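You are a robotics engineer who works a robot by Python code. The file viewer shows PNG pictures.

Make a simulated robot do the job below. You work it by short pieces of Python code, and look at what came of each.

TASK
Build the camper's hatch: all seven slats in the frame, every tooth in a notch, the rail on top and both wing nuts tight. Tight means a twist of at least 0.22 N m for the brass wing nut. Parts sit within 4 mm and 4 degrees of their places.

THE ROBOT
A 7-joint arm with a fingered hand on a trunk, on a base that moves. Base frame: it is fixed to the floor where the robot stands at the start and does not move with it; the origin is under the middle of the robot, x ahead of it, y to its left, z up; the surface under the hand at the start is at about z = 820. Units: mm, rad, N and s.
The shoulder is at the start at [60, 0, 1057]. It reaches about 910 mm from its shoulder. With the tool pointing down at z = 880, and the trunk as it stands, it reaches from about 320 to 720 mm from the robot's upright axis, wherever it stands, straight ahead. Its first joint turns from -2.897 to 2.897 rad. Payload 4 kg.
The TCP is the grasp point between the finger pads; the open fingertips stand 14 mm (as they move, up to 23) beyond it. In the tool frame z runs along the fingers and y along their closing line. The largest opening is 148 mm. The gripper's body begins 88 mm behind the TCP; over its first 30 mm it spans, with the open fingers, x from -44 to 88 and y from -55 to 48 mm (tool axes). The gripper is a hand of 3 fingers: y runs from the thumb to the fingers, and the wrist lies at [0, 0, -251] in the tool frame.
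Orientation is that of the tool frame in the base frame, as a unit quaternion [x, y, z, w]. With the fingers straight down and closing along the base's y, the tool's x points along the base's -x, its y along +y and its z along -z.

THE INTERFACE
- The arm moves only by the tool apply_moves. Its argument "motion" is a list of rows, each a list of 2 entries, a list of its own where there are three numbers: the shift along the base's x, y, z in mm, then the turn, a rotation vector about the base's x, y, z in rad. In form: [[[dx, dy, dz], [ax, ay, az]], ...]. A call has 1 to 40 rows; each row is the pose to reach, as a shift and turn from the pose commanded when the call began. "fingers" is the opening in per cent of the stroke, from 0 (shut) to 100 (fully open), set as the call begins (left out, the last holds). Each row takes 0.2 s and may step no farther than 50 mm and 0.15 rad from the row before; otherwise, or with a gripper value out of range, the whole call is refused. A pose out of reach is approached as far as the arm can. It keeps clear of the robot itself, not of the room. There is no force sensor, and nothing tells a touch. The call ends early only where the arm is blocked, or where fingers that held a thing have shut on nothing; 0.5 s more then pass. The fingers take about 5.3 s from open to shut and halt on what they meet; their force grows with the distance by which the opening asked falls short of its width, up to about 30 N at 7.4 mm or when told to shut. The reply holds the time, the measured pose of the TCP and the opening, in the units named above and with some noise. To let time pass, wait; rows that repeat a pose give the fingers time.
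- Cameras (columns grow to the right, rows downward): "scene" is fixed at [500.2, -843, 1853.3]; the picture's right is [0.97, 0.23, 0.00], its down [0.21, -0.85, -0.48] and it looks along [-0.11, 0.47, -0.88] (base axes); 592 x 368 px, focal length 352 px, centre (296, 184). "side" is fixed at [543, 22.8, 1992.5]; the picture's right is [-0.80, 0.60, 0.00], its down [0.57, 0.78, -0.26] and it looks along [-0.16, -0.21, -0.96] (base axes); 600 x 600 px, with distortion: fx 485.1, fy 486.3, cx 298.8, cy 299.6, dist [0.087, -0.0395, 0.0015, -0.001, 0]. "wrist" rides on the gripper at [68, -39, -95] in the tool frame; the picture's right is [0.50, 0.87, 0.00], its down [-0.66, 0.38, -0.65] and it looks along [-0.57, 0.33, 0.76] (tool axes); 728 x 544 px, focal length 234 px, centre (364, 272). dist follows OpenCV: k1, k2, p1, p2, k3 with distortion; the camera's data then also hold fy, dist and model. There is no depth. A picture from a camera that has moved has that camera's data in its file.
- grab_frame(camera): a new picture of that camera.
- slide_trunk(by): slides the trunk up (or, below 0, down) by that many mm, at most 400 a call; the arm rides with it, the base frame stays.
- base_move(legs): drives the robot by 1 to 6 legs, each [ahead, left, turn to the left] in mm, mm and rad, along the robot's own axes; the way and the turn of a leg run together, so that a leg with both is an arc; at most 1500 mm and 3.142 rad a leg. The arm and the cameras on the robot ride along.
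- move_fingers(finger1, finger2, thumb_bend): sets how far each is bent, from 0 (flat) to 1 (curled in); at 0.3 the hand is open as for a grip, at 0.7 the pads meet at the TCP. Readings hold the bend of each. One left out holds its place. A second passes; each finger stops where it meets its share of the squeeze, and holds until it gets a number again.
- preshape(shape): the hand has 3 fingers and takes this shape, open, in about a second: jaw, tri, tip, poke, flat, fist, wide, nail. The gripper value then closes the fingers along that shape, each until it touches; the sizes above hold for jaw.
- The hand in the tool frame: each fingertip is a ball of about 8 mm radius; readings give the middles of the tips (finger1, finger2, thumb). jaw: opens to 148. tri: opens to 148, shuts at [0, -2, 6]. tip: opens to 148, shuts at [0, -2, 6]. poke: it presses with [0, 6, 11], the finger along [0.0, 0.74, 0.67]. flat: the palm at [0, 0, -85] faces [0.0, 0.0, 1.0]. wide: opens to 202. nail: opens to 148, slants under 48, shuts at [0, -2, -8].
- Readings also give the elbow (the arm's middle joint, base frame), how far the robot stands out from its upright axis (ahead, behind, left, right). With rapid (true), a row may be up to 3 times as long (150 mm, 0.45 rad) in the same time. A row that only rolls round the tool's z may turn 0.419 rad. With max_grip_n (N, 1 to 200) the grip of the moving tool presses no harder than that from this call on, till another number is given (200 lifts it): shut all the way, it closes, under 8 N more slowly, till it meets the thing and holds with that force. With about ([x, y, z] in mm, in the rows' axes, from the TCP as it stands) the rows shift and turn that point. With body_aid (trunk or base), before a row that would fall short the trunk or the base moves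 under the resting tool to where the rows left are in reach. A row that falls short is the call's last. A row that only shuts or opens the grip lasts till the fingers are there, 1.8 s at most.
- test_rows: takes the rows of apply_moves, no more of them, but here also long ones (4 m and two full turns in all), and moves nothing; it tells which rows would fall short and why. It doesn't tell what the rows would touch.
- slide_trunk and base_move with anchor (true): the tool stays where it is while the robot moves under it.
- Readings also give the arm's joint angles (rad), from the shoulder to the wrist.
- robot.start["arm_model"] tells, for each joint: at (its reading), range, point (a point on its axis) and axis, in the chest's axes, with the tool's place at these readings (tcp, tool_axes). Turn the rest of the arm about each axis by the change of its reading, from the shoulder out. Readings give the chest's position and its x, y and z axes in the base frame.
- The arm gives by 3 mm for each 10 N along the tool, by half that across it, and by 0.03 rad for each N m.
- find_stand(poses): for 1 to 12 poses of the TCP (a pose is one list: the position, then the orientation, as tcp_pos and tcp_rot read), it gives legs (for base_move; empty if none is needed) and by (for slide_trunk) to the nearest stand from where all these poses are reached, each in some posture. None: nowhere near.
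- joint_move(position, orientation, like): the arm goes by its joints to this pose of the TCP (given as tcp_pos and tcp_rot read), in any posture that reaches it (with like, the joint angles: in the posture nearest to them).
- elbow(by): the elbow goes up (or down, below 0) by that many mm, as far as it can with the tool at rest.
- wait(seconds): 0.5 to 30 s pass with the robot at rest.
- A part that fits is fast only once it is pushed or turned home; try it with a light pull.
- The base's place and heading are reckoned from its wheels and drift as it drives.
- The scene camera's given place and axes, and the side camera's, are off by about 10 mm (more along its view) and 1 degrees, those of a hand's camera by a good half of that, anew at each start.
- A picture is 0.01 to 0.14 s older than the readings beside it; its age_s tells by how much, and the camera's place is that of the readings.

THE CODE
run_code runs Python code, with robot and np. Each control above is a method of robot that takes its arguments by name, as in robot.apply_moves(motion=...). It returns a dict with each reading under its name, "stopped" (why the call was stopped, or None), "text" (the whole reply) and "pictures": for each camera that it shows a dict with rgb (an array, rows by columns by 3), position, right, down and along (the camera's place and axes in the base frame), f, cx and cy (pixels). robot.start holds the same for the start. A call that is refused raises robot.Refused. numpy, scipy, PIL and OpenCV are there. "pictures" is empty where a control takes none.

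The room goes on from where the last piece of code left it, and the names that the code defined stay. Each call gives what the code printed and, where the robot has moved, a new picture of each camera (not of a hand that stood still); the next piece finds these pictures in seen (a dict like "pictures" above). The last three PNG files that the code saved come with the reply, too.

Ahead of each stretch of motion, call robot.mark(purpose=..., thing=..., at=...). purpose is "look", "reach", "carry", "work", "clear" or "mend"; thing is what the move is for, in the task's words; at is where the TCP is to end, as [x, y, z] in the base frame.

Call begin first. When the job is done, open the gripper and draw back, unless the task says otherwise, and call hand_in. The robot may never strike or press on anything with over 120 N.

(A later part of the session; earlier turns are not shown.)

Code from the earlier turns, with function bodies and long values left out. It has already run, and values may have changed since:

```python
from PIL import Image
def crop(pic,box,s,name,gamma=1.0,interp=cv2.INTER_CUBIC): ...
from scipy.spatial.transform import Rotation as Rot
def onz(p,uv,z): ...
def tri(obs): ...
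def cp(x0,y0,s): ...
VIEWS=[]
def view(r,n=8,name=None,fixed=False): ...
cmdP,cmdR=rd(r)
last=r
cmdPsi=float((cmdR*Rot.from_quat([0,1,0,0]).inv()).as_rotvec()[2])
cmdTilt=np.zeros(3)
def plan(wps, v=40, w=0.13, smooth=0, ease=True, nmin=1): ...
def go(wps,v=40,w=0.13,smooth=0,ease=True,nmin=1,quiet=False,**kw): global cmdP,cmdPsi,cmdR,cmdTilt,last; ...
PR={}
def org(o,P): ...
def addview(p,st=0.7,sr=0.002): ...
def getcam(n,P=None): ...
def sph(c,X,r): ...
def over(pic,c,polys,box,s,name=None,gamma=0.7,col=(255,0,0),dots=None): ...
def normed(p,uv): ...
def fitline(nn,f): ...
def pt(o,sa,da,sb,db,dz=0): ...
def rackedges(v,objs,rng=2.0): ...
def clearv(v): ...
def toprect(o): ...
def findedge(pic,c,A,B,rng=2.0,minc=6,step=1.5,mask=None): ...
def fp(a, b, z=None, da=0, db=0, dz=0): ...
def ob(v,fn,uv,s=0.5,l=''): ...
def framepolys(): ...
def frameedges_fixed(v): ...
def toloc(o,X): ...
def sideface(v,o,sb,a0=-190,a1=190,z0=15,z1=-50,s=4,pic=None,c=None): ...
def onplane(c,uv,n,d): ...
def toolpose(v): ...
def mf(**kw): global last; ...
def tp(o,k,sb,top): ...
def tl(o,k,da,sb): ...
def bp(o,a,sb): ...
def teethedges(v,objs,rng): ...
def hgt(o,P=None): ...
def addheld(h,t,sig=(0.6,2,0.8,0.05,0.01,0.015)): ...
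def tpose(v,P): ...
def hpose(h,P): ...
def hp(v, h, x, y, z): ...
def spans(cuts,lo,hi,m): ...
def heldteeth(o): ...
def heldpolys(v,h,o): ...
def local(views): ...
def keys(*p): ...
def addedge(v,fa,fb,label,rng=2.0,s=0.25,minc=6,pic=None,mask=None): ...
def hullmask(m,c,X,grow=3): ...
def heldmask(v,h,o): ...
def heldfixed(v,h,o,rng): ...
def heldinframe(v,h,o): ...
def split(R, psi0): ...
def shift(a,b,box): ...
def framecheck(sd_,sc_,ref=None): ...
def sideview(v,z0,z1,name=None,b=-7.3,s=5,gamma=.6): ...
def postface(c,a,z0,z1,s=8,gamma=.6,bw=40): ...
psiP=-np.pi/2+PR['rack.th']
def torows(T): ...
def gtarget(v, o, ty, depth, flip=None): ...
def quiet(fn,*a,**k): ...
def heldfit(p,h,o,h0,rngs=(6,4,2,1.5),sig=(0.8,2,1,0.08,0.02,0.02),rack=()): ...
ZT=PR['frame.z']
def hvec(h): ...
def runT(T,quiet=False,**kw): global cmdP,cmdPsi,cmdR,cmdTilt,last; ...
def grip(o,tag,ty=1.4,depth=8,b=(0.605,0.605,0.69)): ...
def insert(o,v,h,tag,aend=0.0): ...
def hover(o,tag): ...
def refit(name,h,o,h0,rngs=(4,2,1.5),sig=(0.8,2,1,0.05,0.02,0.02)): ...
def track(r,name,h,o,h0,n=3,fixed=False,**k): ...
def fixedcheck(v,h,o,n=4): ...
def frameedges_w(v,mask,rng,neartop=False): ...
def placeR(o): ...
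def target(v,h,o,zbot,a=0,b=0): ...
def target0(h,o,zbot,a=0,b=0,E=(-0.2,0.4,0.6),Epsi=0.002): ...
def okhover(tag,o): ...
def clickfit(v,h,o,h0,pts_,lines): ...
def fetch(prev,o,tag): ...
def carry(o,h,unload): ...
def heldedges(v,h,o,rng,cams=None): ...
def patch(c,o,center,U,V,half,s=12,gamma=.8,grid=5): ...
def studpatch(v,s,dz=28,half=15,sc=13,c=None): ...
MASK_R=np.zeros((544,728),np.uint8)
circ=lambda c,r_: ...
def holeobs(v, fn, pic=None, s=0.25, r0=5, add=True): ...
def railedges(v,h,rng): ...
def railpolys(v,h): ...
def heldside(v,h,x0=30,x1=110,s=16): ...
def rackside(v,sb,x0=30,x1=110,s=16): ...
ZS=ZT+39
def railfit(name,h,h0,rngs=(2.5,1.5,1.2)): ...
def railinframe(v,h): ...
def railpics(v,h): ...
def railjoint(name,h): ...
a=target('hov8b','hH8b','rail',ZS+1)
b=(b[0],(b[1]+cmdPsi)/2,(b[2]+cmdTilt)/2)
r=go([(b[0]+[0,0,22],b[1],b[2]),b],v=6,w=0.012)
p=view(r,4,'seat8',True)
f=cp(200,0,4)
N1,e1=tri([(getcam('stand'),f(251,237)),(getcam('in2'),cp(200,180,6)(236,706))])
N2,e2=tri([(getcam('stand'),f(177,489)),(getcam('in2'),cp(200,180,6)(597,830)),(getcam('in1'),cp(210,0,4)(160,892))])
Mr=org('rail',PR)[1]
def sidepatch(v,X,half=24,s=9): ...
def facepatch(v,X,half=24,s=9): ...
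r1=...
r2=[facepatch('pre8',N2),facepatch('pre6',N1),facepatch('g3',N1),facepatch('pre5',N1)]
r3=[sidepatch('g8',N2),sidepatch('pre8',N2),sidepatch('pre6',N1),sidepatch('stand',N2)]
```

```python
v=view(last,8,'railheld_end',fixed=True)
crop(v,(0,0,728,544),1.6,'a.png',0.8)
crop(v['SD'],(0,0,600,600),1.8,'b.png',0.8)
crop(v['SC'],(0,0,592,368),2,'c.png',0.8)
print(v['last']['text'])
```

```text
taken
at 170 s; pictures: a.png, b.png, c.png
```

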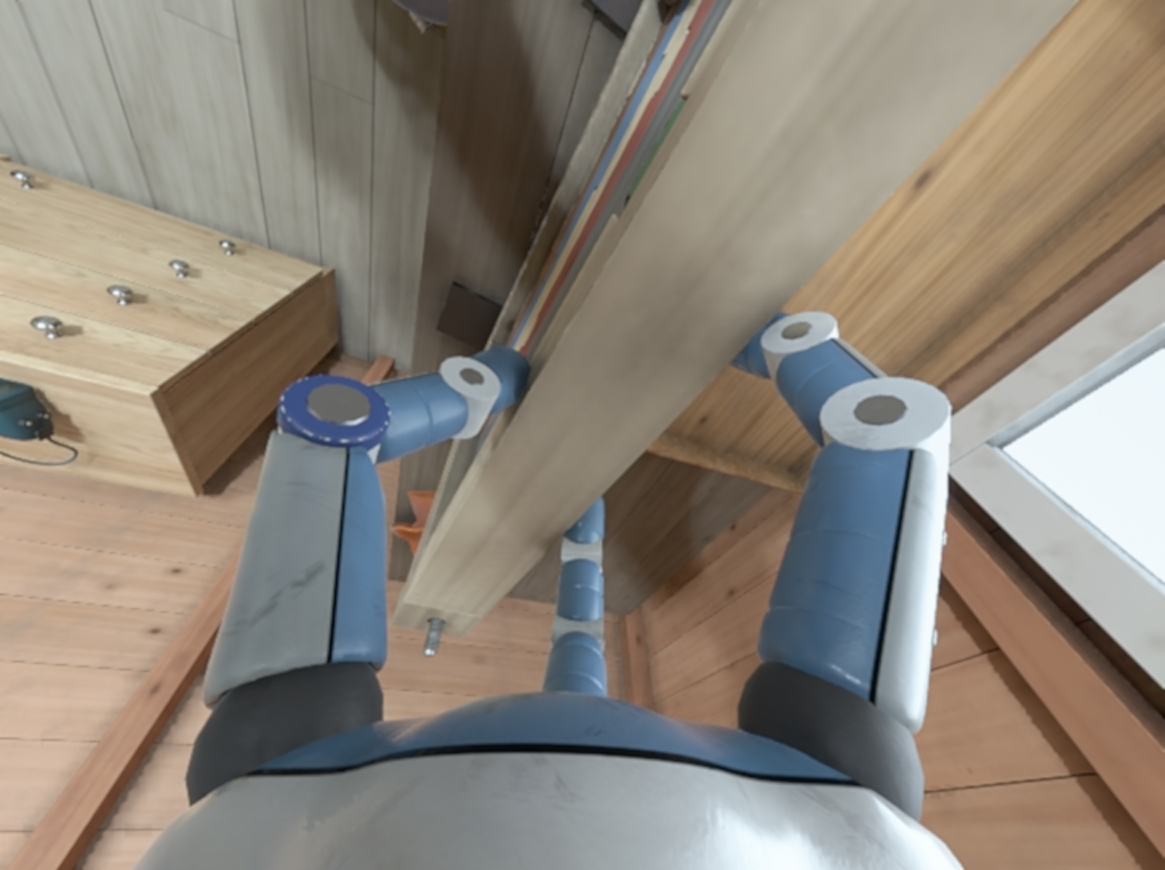

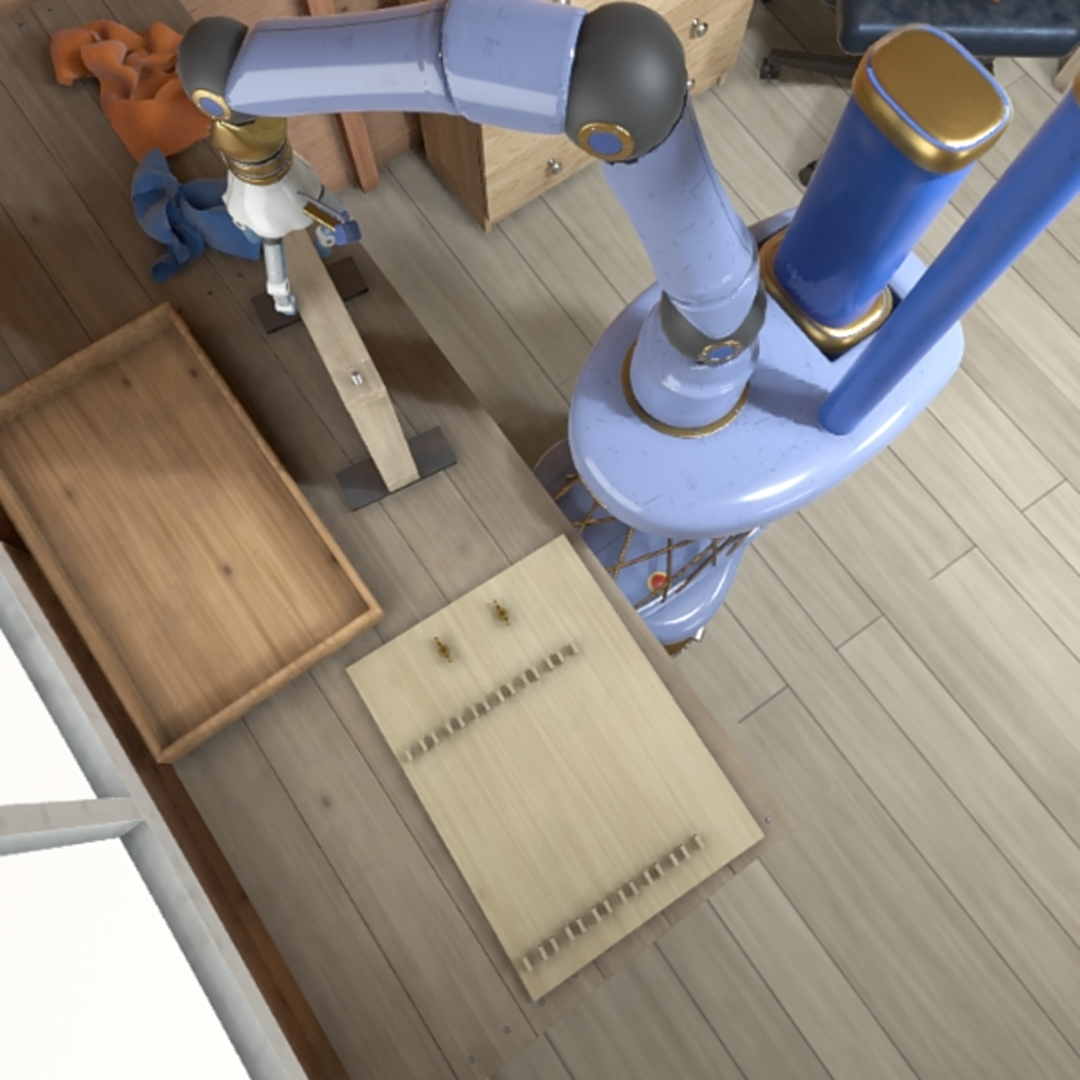

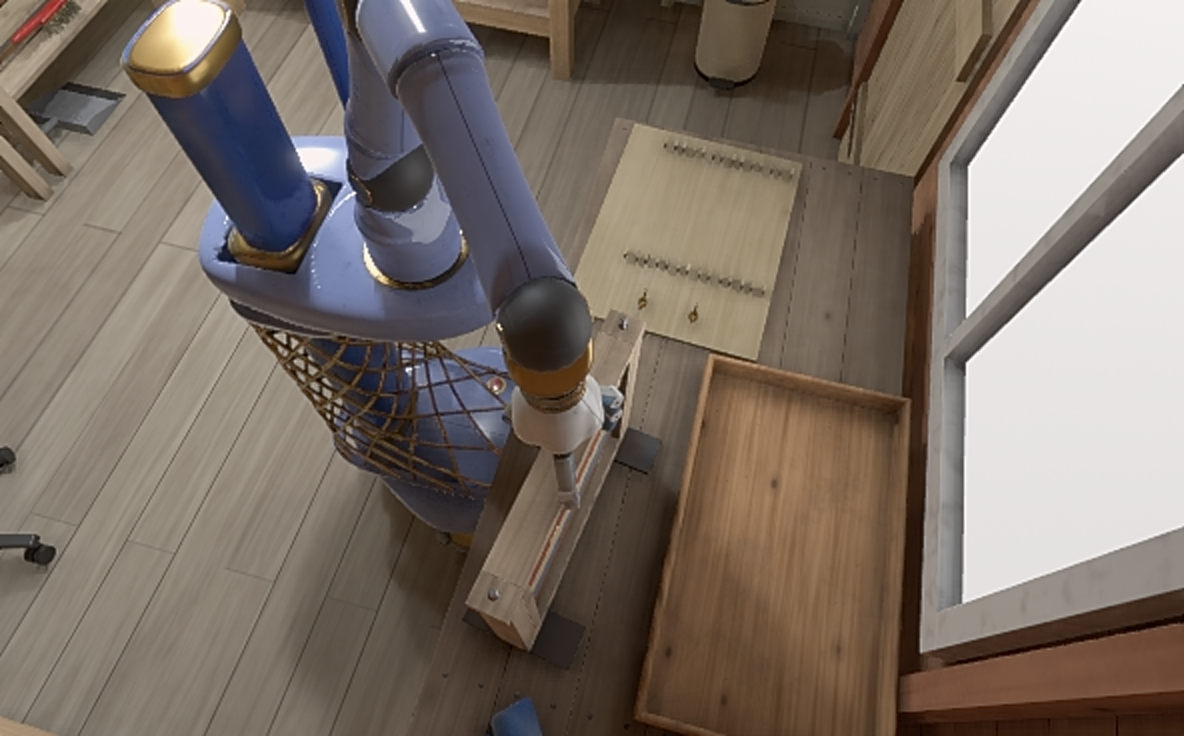

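```python
robot.mark(purpose='clear',thing='rail',at=[424,-550,1185])
r=mf(finger1=0.38,finger2=0.38,thumb_bend=0.54)
v=view(r,8,'railrel',fixed=True)
crop(v,(200,300,400,450),5,'a.png',0.8)
crop(v['SC'],(215,140,345,340),5,'c.png',0.8)
crop(v['SD'],(220,315,305,385),10,'b.png',0.9)
print(N1,N2,psiP)
T=plan([([420,-573,1160],None),([428,-530,1210],None,[0,0,0]),([445,-300,1210],psiP),([N1[0],N1[1],1000],psiP),([N1[0],N1[1],843],psiP)],v=45,smooth=60)
print(len(T),robot.test_rows(motion=torows(T))['text'])
```

```text
t 171.1 tcp [419.9, -573.5, 1130.7] err [ 0.2 -0.2  0.8] [-0.0031  0.0038 -0.002 ] open 78.2 bend [0.38, 0.37, 0.53] tips [[58.4, 34.9, 6.0], [-58.9, 35.0, 5.9], [0.1, -37.2, 6.2]] 
[ 449.36078921 -171.56291734  834.66165308] [ 539.06329013 -177.97659206  834.72286811] -1.6368532471051838
18 every row is in reach
fingertips at the last pose, as now bent (base frame): [[488.0, -115.0, 838.0], [481.0, -233.0, 838.0], [412.0, -169.0, 838.0]]
at 171 s; pictures: scene, wrist, side, a.png, c.png, b.png
```

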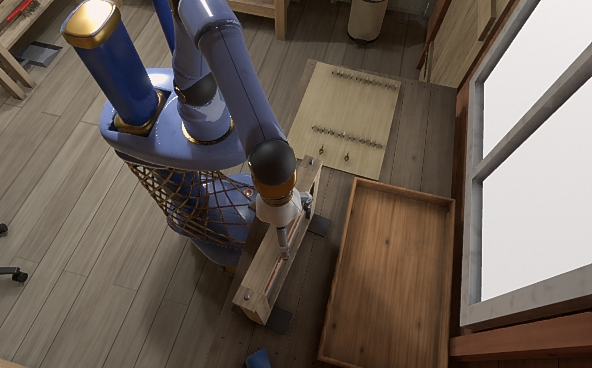

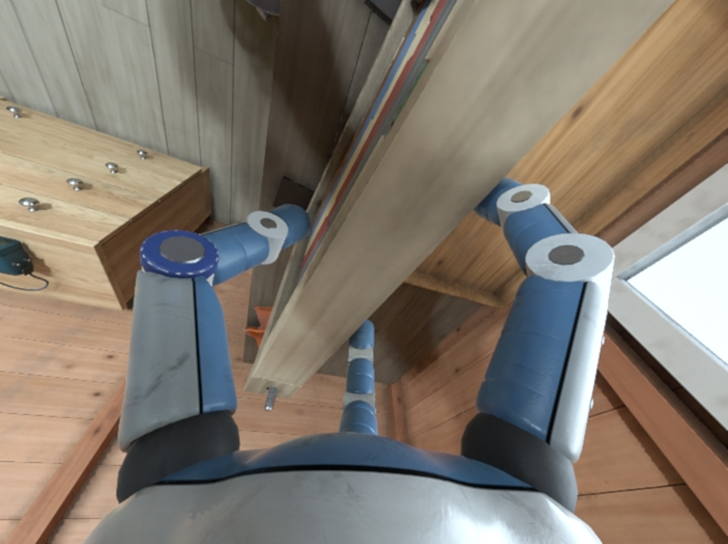

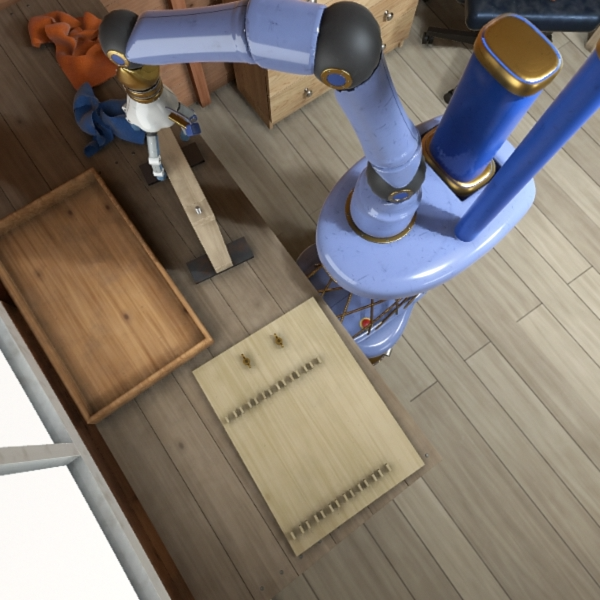

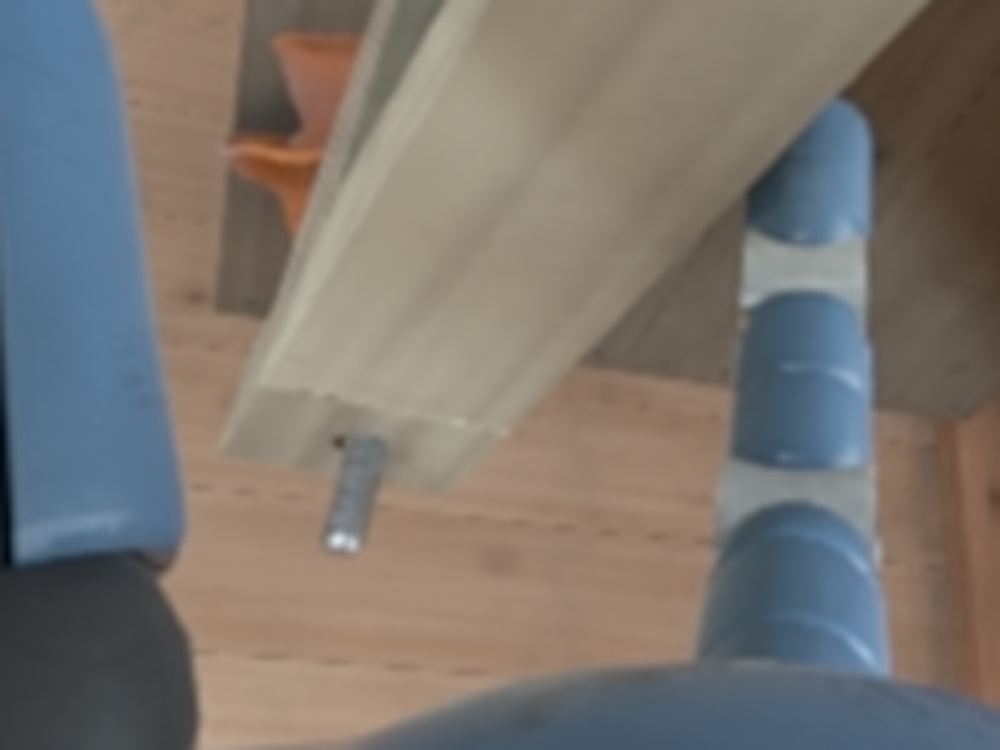

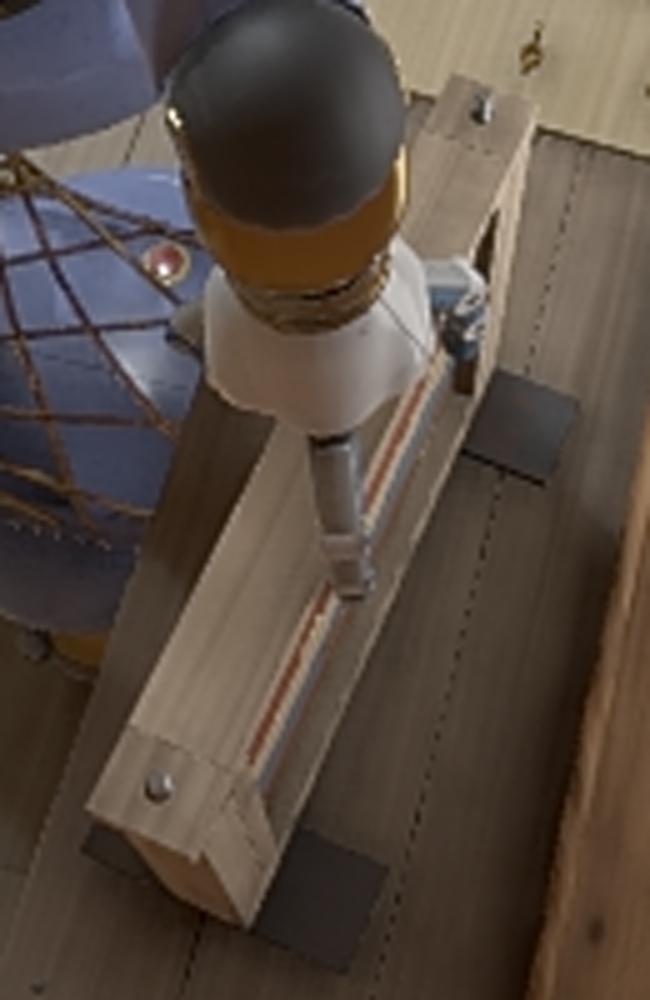

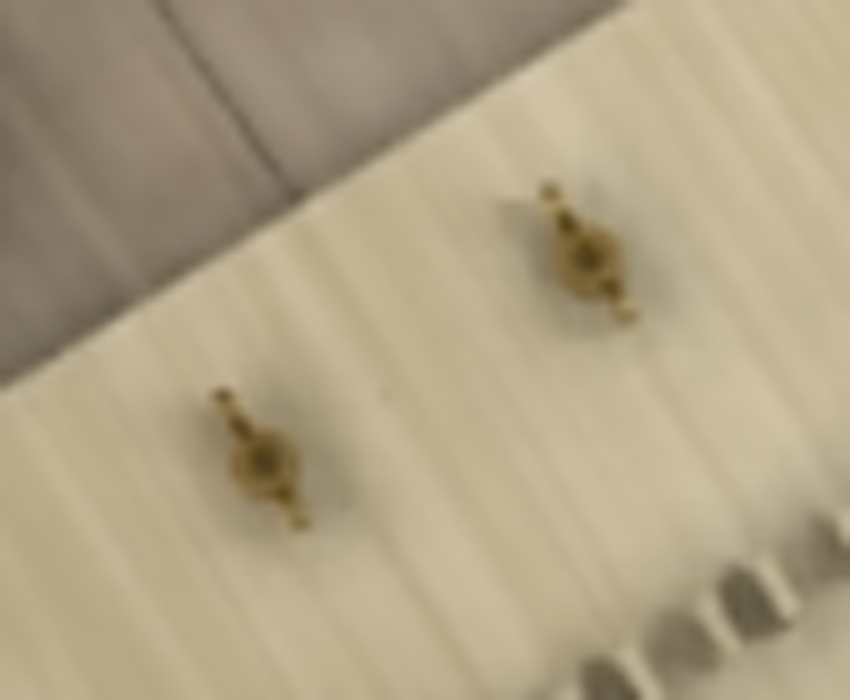

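```python
r=go([([419,-573.4,1155],None),([424,-550,1190],None,[0,0,0])],v=35,smooth=15)
v0=view(r,8,'railclr',fixed=True)
robot.mark(purpose='reach',thing='wing nut',at=[float(N1[0]),float(N1[1]),843])
r=go([([436,-450,1212],psiP-0.05),([447,-270,1205],psiP),([N1[0],N1[1],1000],psiP),([N1[0],N1[1],880],psiP)],v=45,smooth=70,fingers=32)
v=view(r,12,'n1h',fixed=True);addview(v)
crop(v,(280,160,450,330),7,'a.png',0.8)
crop(v0,(180,0,560,440),2.5,'b.png',0.8)
print(v['last']['text'])
```

```text
4 rows t 172.2 tcp [424.9, -550.1, 1190.7] err [ 0.9 -0.1  0.7] [-0.0041  0.0018 -0.0047] open 77.8 tips [[59.3, 34.3, 5.8], [-57.8, 33.7, 6.1], [0.1, -37.2, 6.2]] q [0.449, 0.246, -0.36, 1.524, 0.084, 1.386, -0.648] elbow [198.6, -316.8, 1464.3] chest [40.7, -252.0, 1146.2]
16 rows t 176.0 tcp [448.5, -172.8, 880.0] err [-0.9 -1.2  0. ] [-0.0014  0.0015  0.0024] open 47.1 tips [[26.0, 17.0, 5.5], [-27.5, 15.8, 6.2], [0.0, -31.1, 5.3]] q [-0.175, 0.534, 0.063, 2.225, -0.089, 0.386, 0.372] elbow [297.5, -216.4, 1414.8] chest [40.8, -251.9, 1146.2]
taken
at 176 s; pictures: scene, wrist, side, a.png, b.png
```

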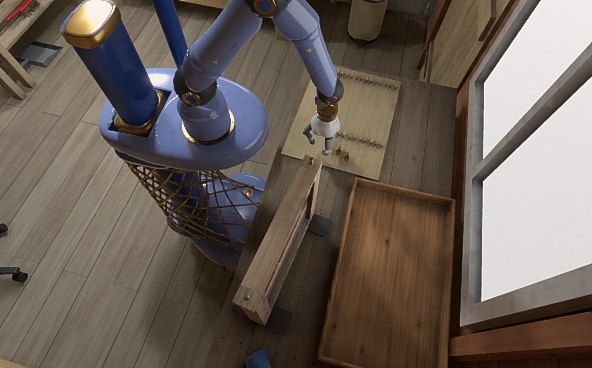

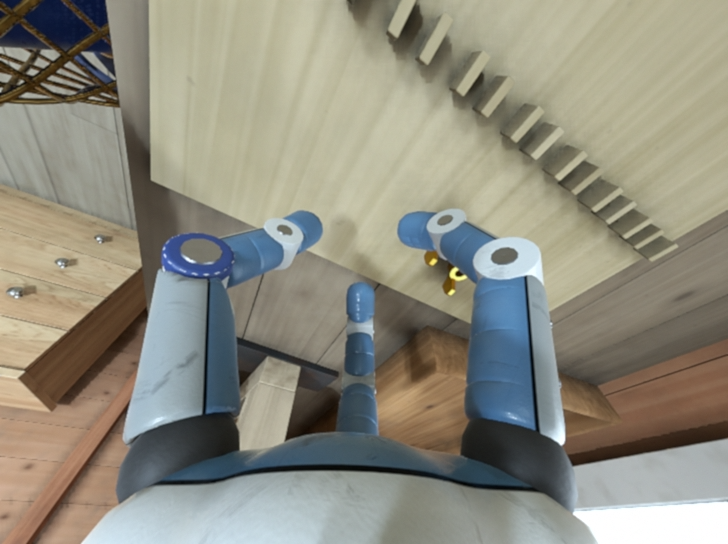

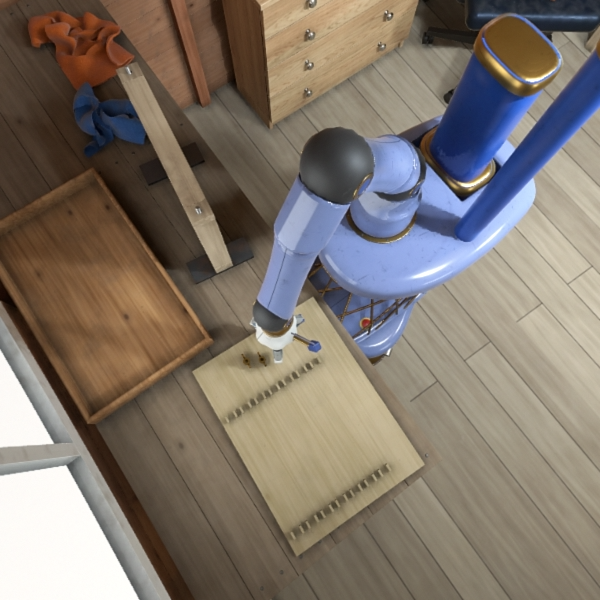

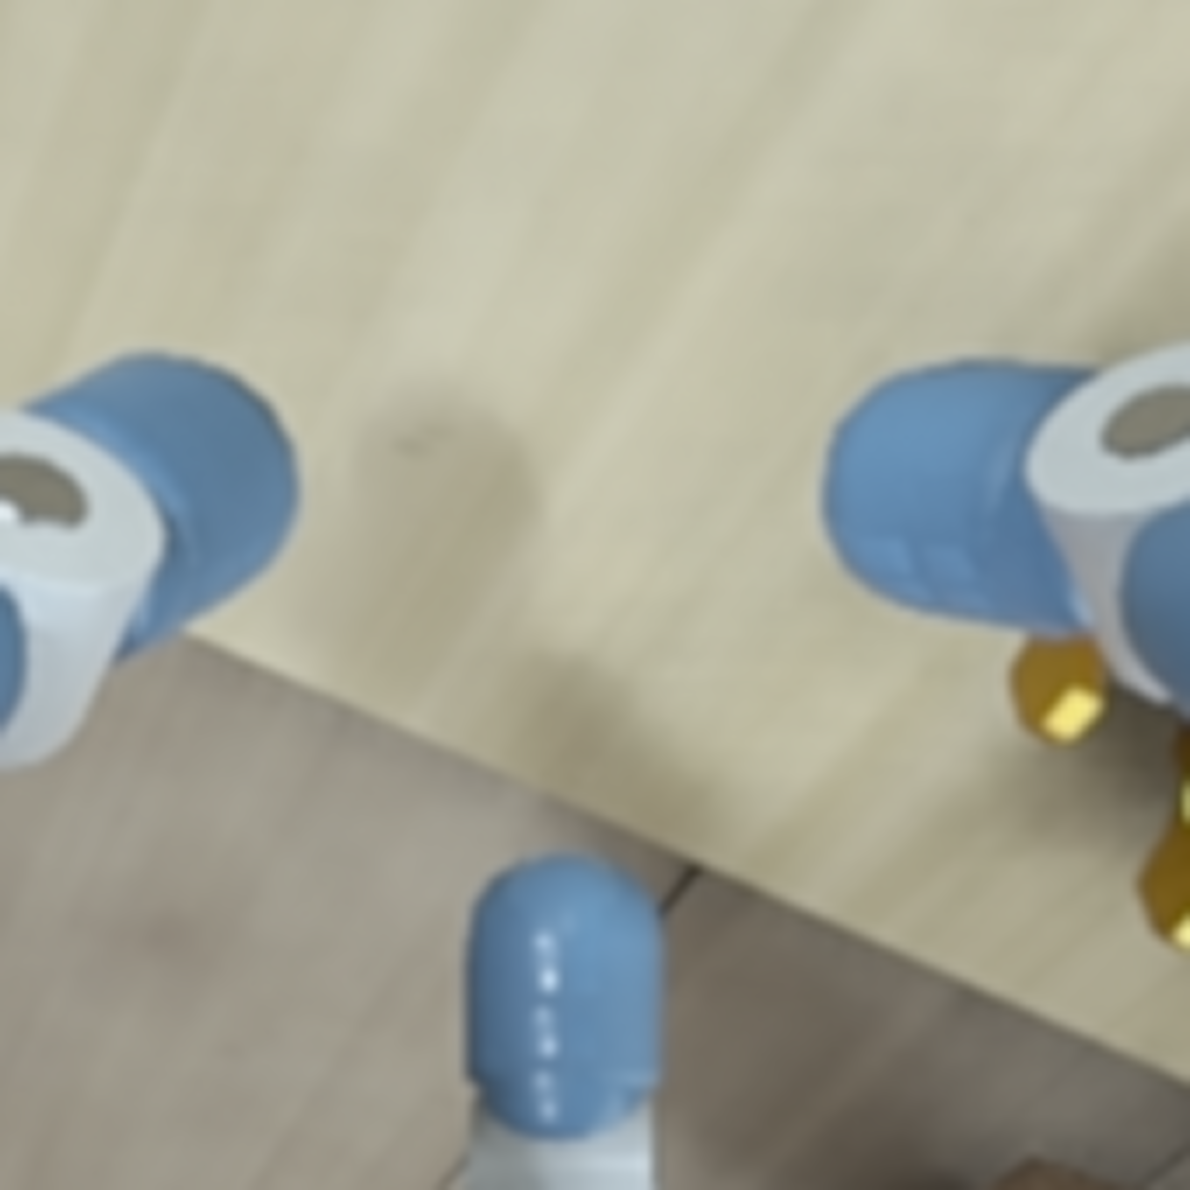

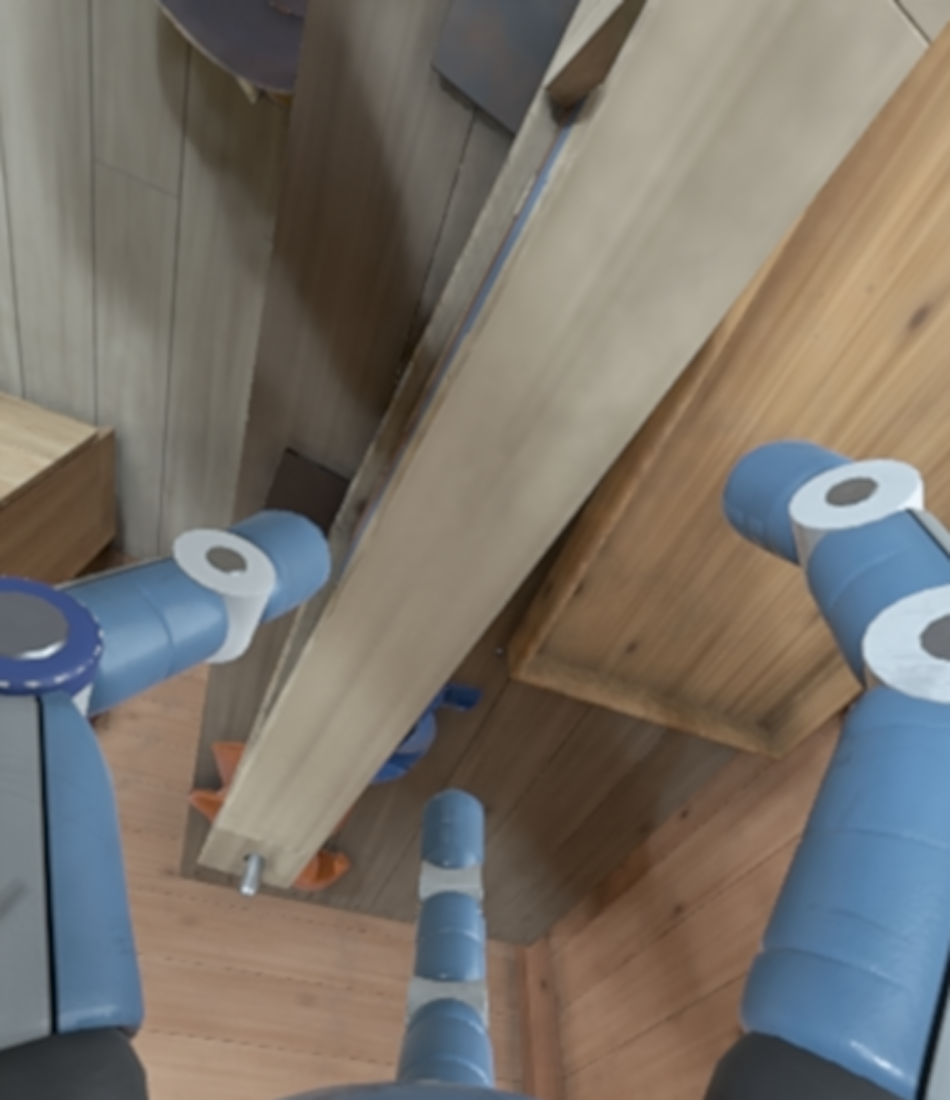

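```python
print(last['text'])
ims=[]
for p in (VIEWS[-3],VIEWS[-2],VIEWS[-1]):
    crop(p['SD'],(225,310,305,385),6,'t.png',0.9);ims.append(np.array(Image.open('t.png')))
Image.fromarray(np.hstack(ims)).save('a.png')
ims=[]
for p in (VIEWS[-3],VIEWS[-2],VIEWS[-1]):
    crop(p['SC'],(300,120,360,180),8,'t.png',0.8);ims.append(np.array(Image.open('t.png')))
Image.fromarray(np.hstack(ims)).save('b.png')
crop(v,(390,200,510,320),9,'c.png',0.8)
```

```text
time: 176.0
tcp_pos: [448.5, -172.8, 880.0]
tcp_rot: [0.729, 0.684, -0.001, 0.0]
opening: 47.1
shape: jaw
bend: [0.57, 0.58, 0.57]
fingertips: [[26.0, 17.0, 5.5], [-27.5, 15.8, 6.2], [0.0, -31.1, 5.3]]
joint angles: [-0.175, 0.534, 0.063, 2.225, -0.089, 0.386, 0.372]
elbow: [297.5, -216.4, 1414.8]
joints allow a turn about the tool's z of: [3.665, -4.363]
trunk travel left (down, up): [-582.0, 8.0]
robot x, y, heading: [43.3, -254.5, -0.003]
stands out: [461.0, 315.0, 314.0, 314.0]
chest position: [40.8, -251.9, 1146.2]
chest axes: [[1.0, -0.0014, -0.0001], [0.0014, 1.0, -0.0001], [0.0001, 0.0001, 1.0]]
at 176 s; pictures: t.png, b.png, c.png
```

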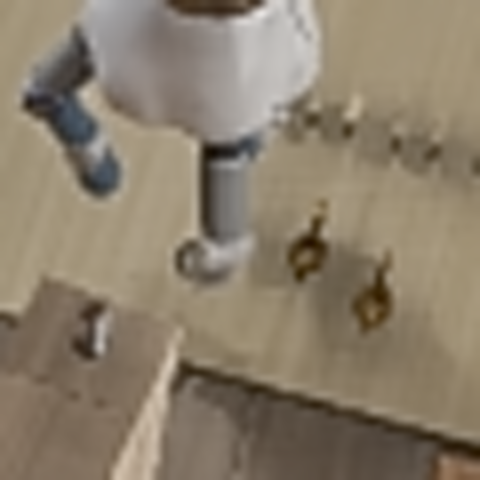

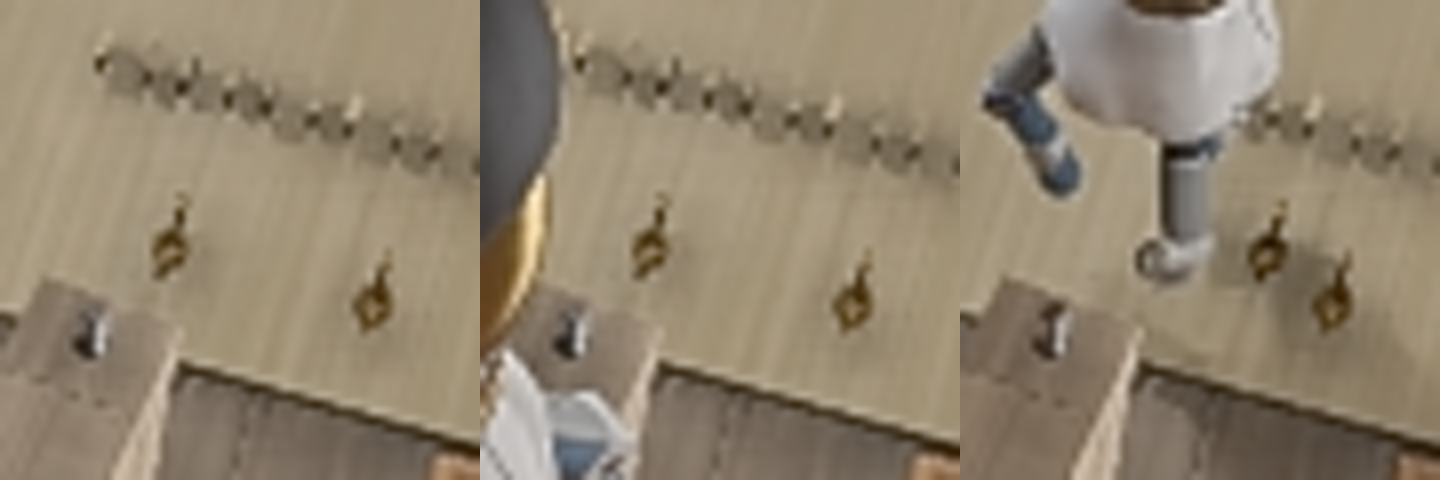

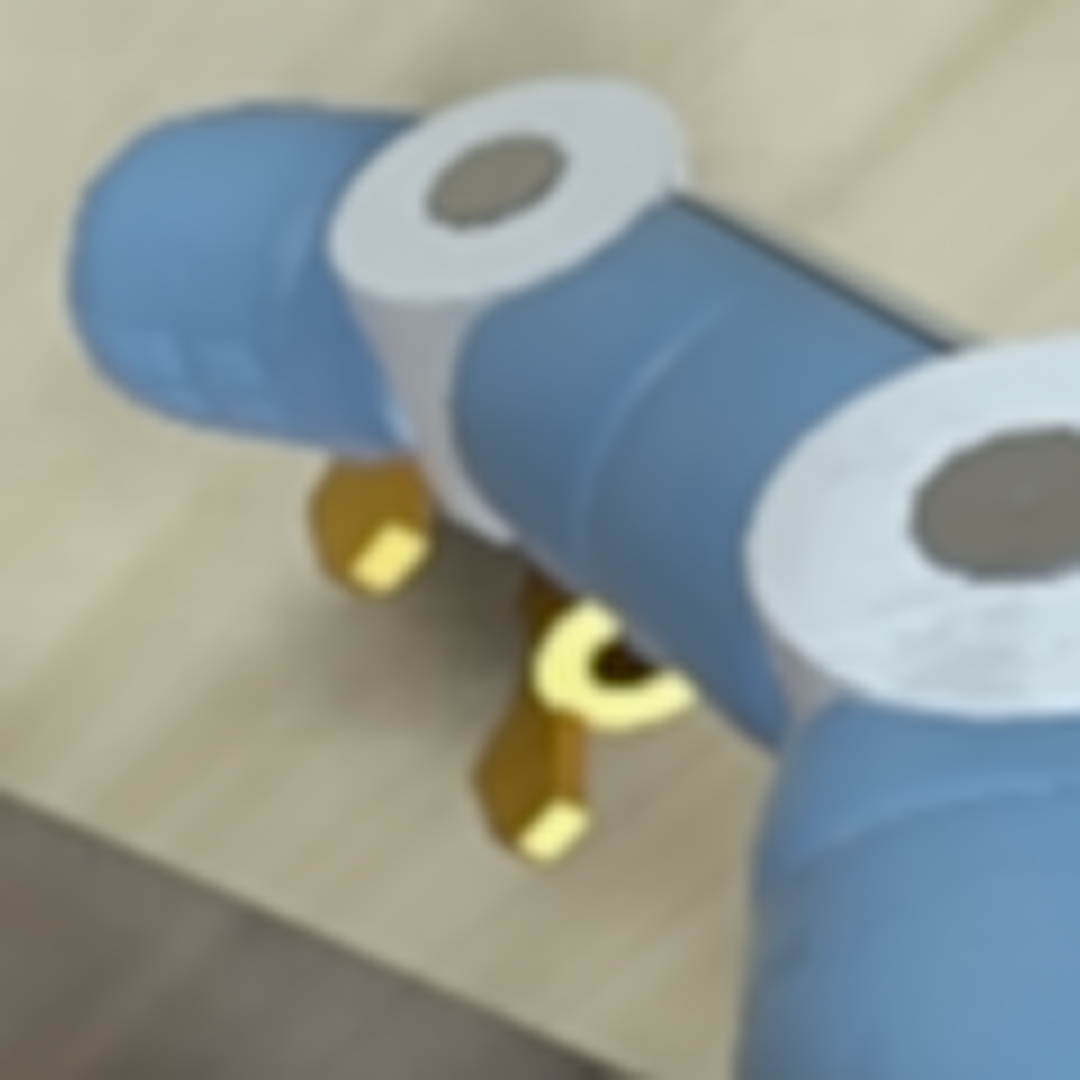

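```python
ims=[]
for p,cn,k in ((VIEWS[-2],'side','SD'),(VIEWS[-1],'side','SD'),(VIEWS[-1],'scene','SC')):
    ims.append(patch(dict(getcam(cn),rgb=p[k]['rgb']),cn,[520,-170,836],[1,0,0],[0,-1,0],40,7))
Image.fromarray(np.hstack(ims)).save('a.png')
c=getcam('n1h')
for uv in ([390+388/9,200+560/9],[390+555/9,200+832/9]):
    print([onz(c,uv,z).round(1) for z in (845,847,849)])
print([onz(c,[390+620/9,200+662/9],z).round(1) for z in (835,837,839)])
```

```text
[array([ 506.7, -174.2,  845. ]), array([ 505.3, -173.1,  847. ]), array([ 503.9, -172. ,  849. ])]
[array([ 539.2, -192.4,  845. ]), array([ 537.4, -191. ,  847. ]), array([ 535.5, -189.7,  849. ])]
[array([ 539.1, -179.5,  835. ]), array([ 537.3, -178.4,  837. ]), array([ 535.6, -177.3,  839. ])]
at 176 s; pictures: a.png
```

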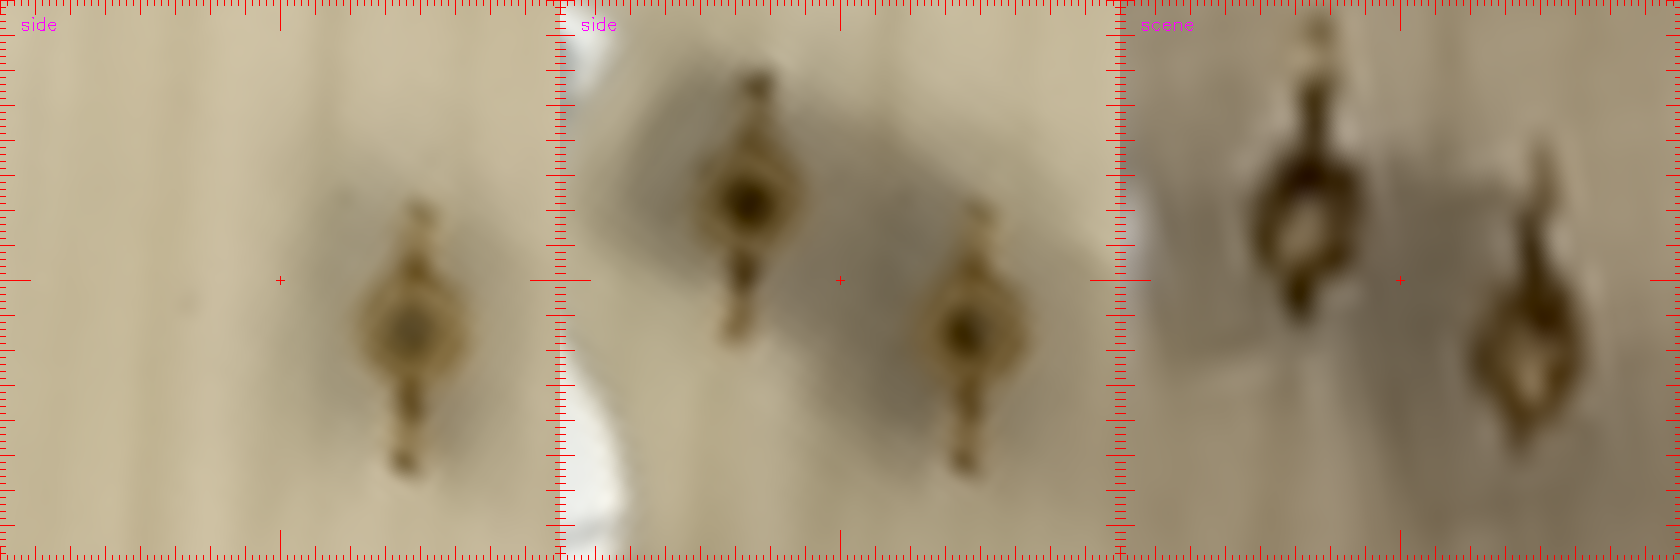

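```python
N1=np.array([507.0,-159.6,835.])
robot.mark(purpose='reach',thing='wing nut',at=[507,-160,843])
psiN=-np.pi/2-0.085
r=go([([N1[0],N1[1],869],psiN)],v=25,fingers=23)
v=view(r,12,'n1h2',fixed=True);addview(v)
crop(v,(300,170,430,300),9,'a.png',0.8)
```

```text
4 rows t 177.2 tcp [506.8, -159.4, 868.8] err [-0.2  0.2 -0.2] [-0.0041  0.0044  0.0044] open 33.8 tips [[20.7, 11.9, 5.8], [-20.8, 11.9, 5.2], [-0.5, -24.6, 5.9]] q [-0.178, 0.66, 0.059, 2.0, -0.08, 0.489, 0.374] elbow [332.8, -211.4, 1388.9] chest [40.8, -251.9, 1146.2]
at 177 s; pictures: scene, wrist, side, a.png
```

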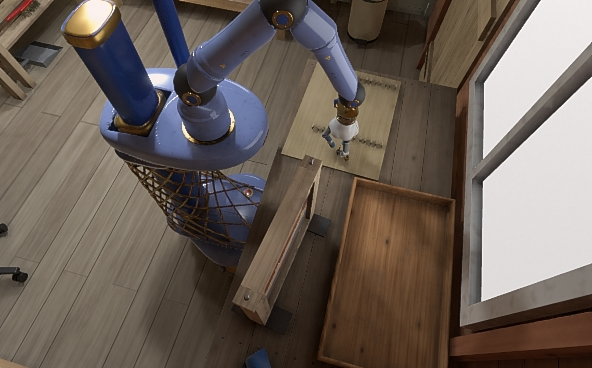

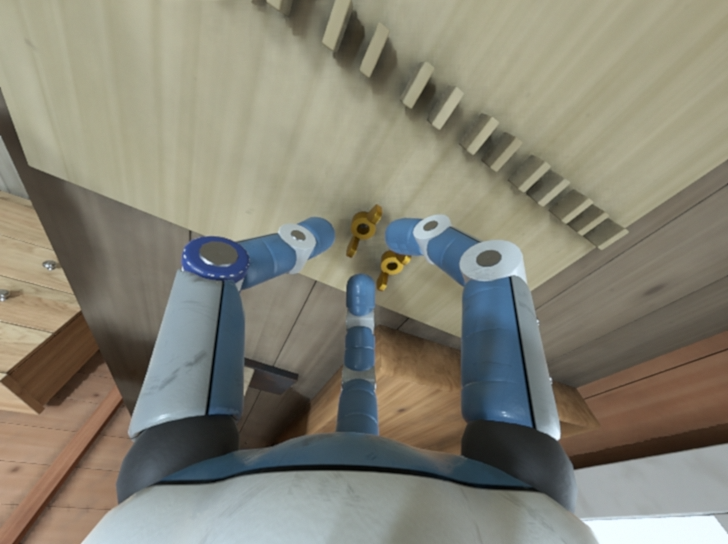

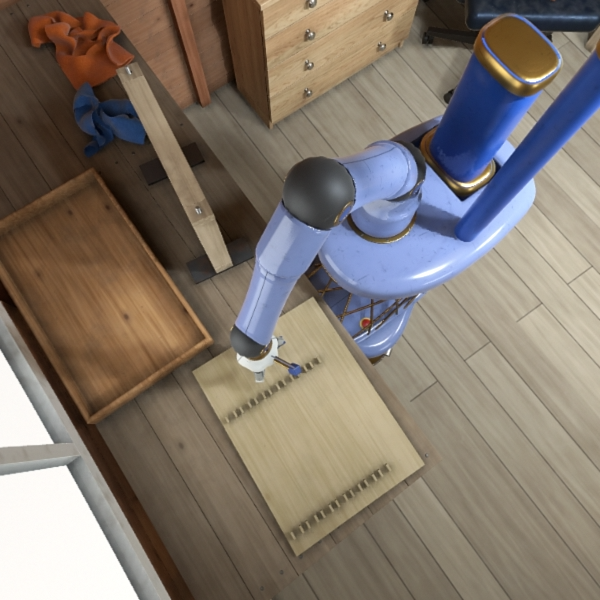

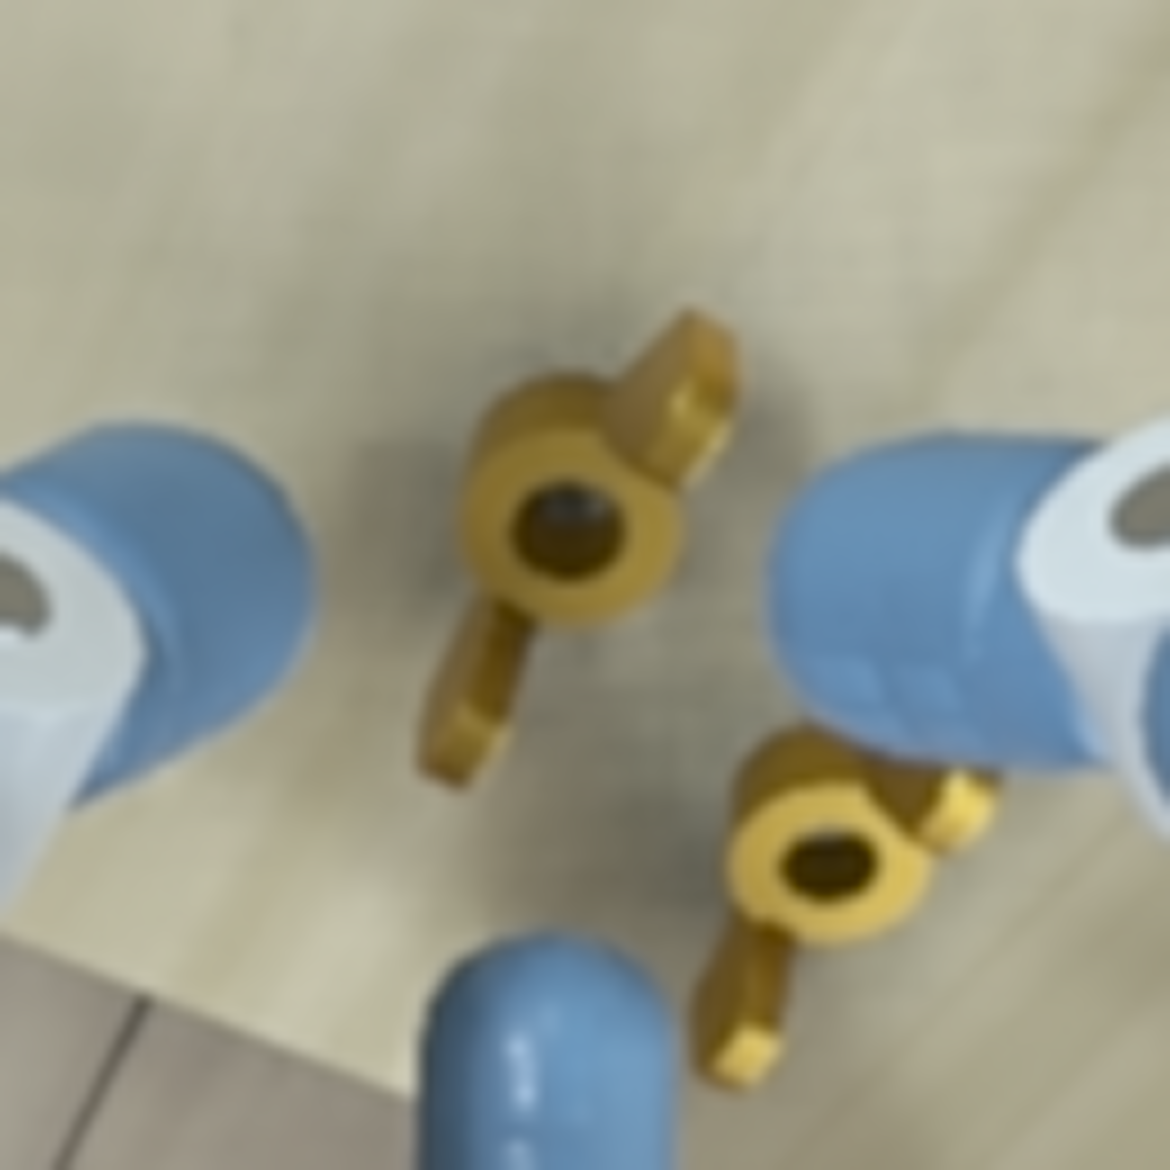

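```python
c=getcam('n1h2')
h1=onz(c,[300+569/9,170+531/9],836.7);h2=onz(c,[300+829/9,170+868/9],836.7);print(h1,h2)
c0=getcam('n1h')
print(tri([(c,[300+829/9,170+868/9]),(c0,[390+622/9,200+662/9])]))
print(tri([(c,[300+748/9,170+1055/9]),(c0,[390+555/9,200+832/9])]))
print(tri([(c,[300+475/9,170+735/9]),(c0,[390+388/9,200+560/9])]))
WING=np.array([[7.5,1],[16,6],[20,11],[19,16],[15.5,18],[11.5,18],[7.5,8]],float)
def nutpolys(c,ang,R=8,H=8,t=3.6,W=None,Rm=None):
    W=WING if W is None else W
    a=np.linspace(0,2*np.pi,33);o=[]
    for r,z in((R,0),(R,H),(4,H)): o.append(np.c_[r*np.cos(a),r*np.sin(a),0*a+z])
    for s in(1,-1):
        for y in(-t/2,t/2): o.append(np.c_[s*W[:,0],0*W[:,0]+y,W[:,1]])
    M=Rot.from_rotvec([0,0,ang]).as_matrix()
    if Rm is not None: M=Rm@M
    return [p@M.T+c for p in o]
ims=[]
for cam,h,ang in((c,h1,np.pi/2-0.09),(c,h2,np.pi/2-0.065),(c0,h2,np.pi/2-0.065),(c0,h1,np.pi/2-0.09)):
    U=np.array([np.cos(ang),np.sin(ang),0]);n=np.array([-U[1],U[0],0])
    ims.append(patch(cam,'',h+n*1.8,U,[0,0,-1],25,12))
Image.fromarray(np.vstack([np.hstack(ims[:2]),np.hstack(ims[2:])])).save('a.png')
over(v,c,nutpolys(h1-[0,0,8],np.pi/2-0.09)+nutpolys(h2-[0,0,8],np.pi/2-0.065),(335,195,420,300),12,'b.png')
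```

```text
[ 507.07284737 -157.90603037  836.7       ] [ 538.95276115 -176.39902005  836.7       ]
(array([ 541.91528943, -180.80876344,  831.27755462]), [array([-0.1,  0.8]), array([ 0.1, -0.7])])
(array([ 540.32800279, -192.95292789,  843.17717896]), [array([-0. ,  0.8]), array([ 0. , -0.7])])
(array([ 507.19797374, -173.98132471,  843.10467753]), [array([-0.2,  1.7]), array([ 0.2, -1.6])])
at 177 s; pictures: a.png, b.png
```

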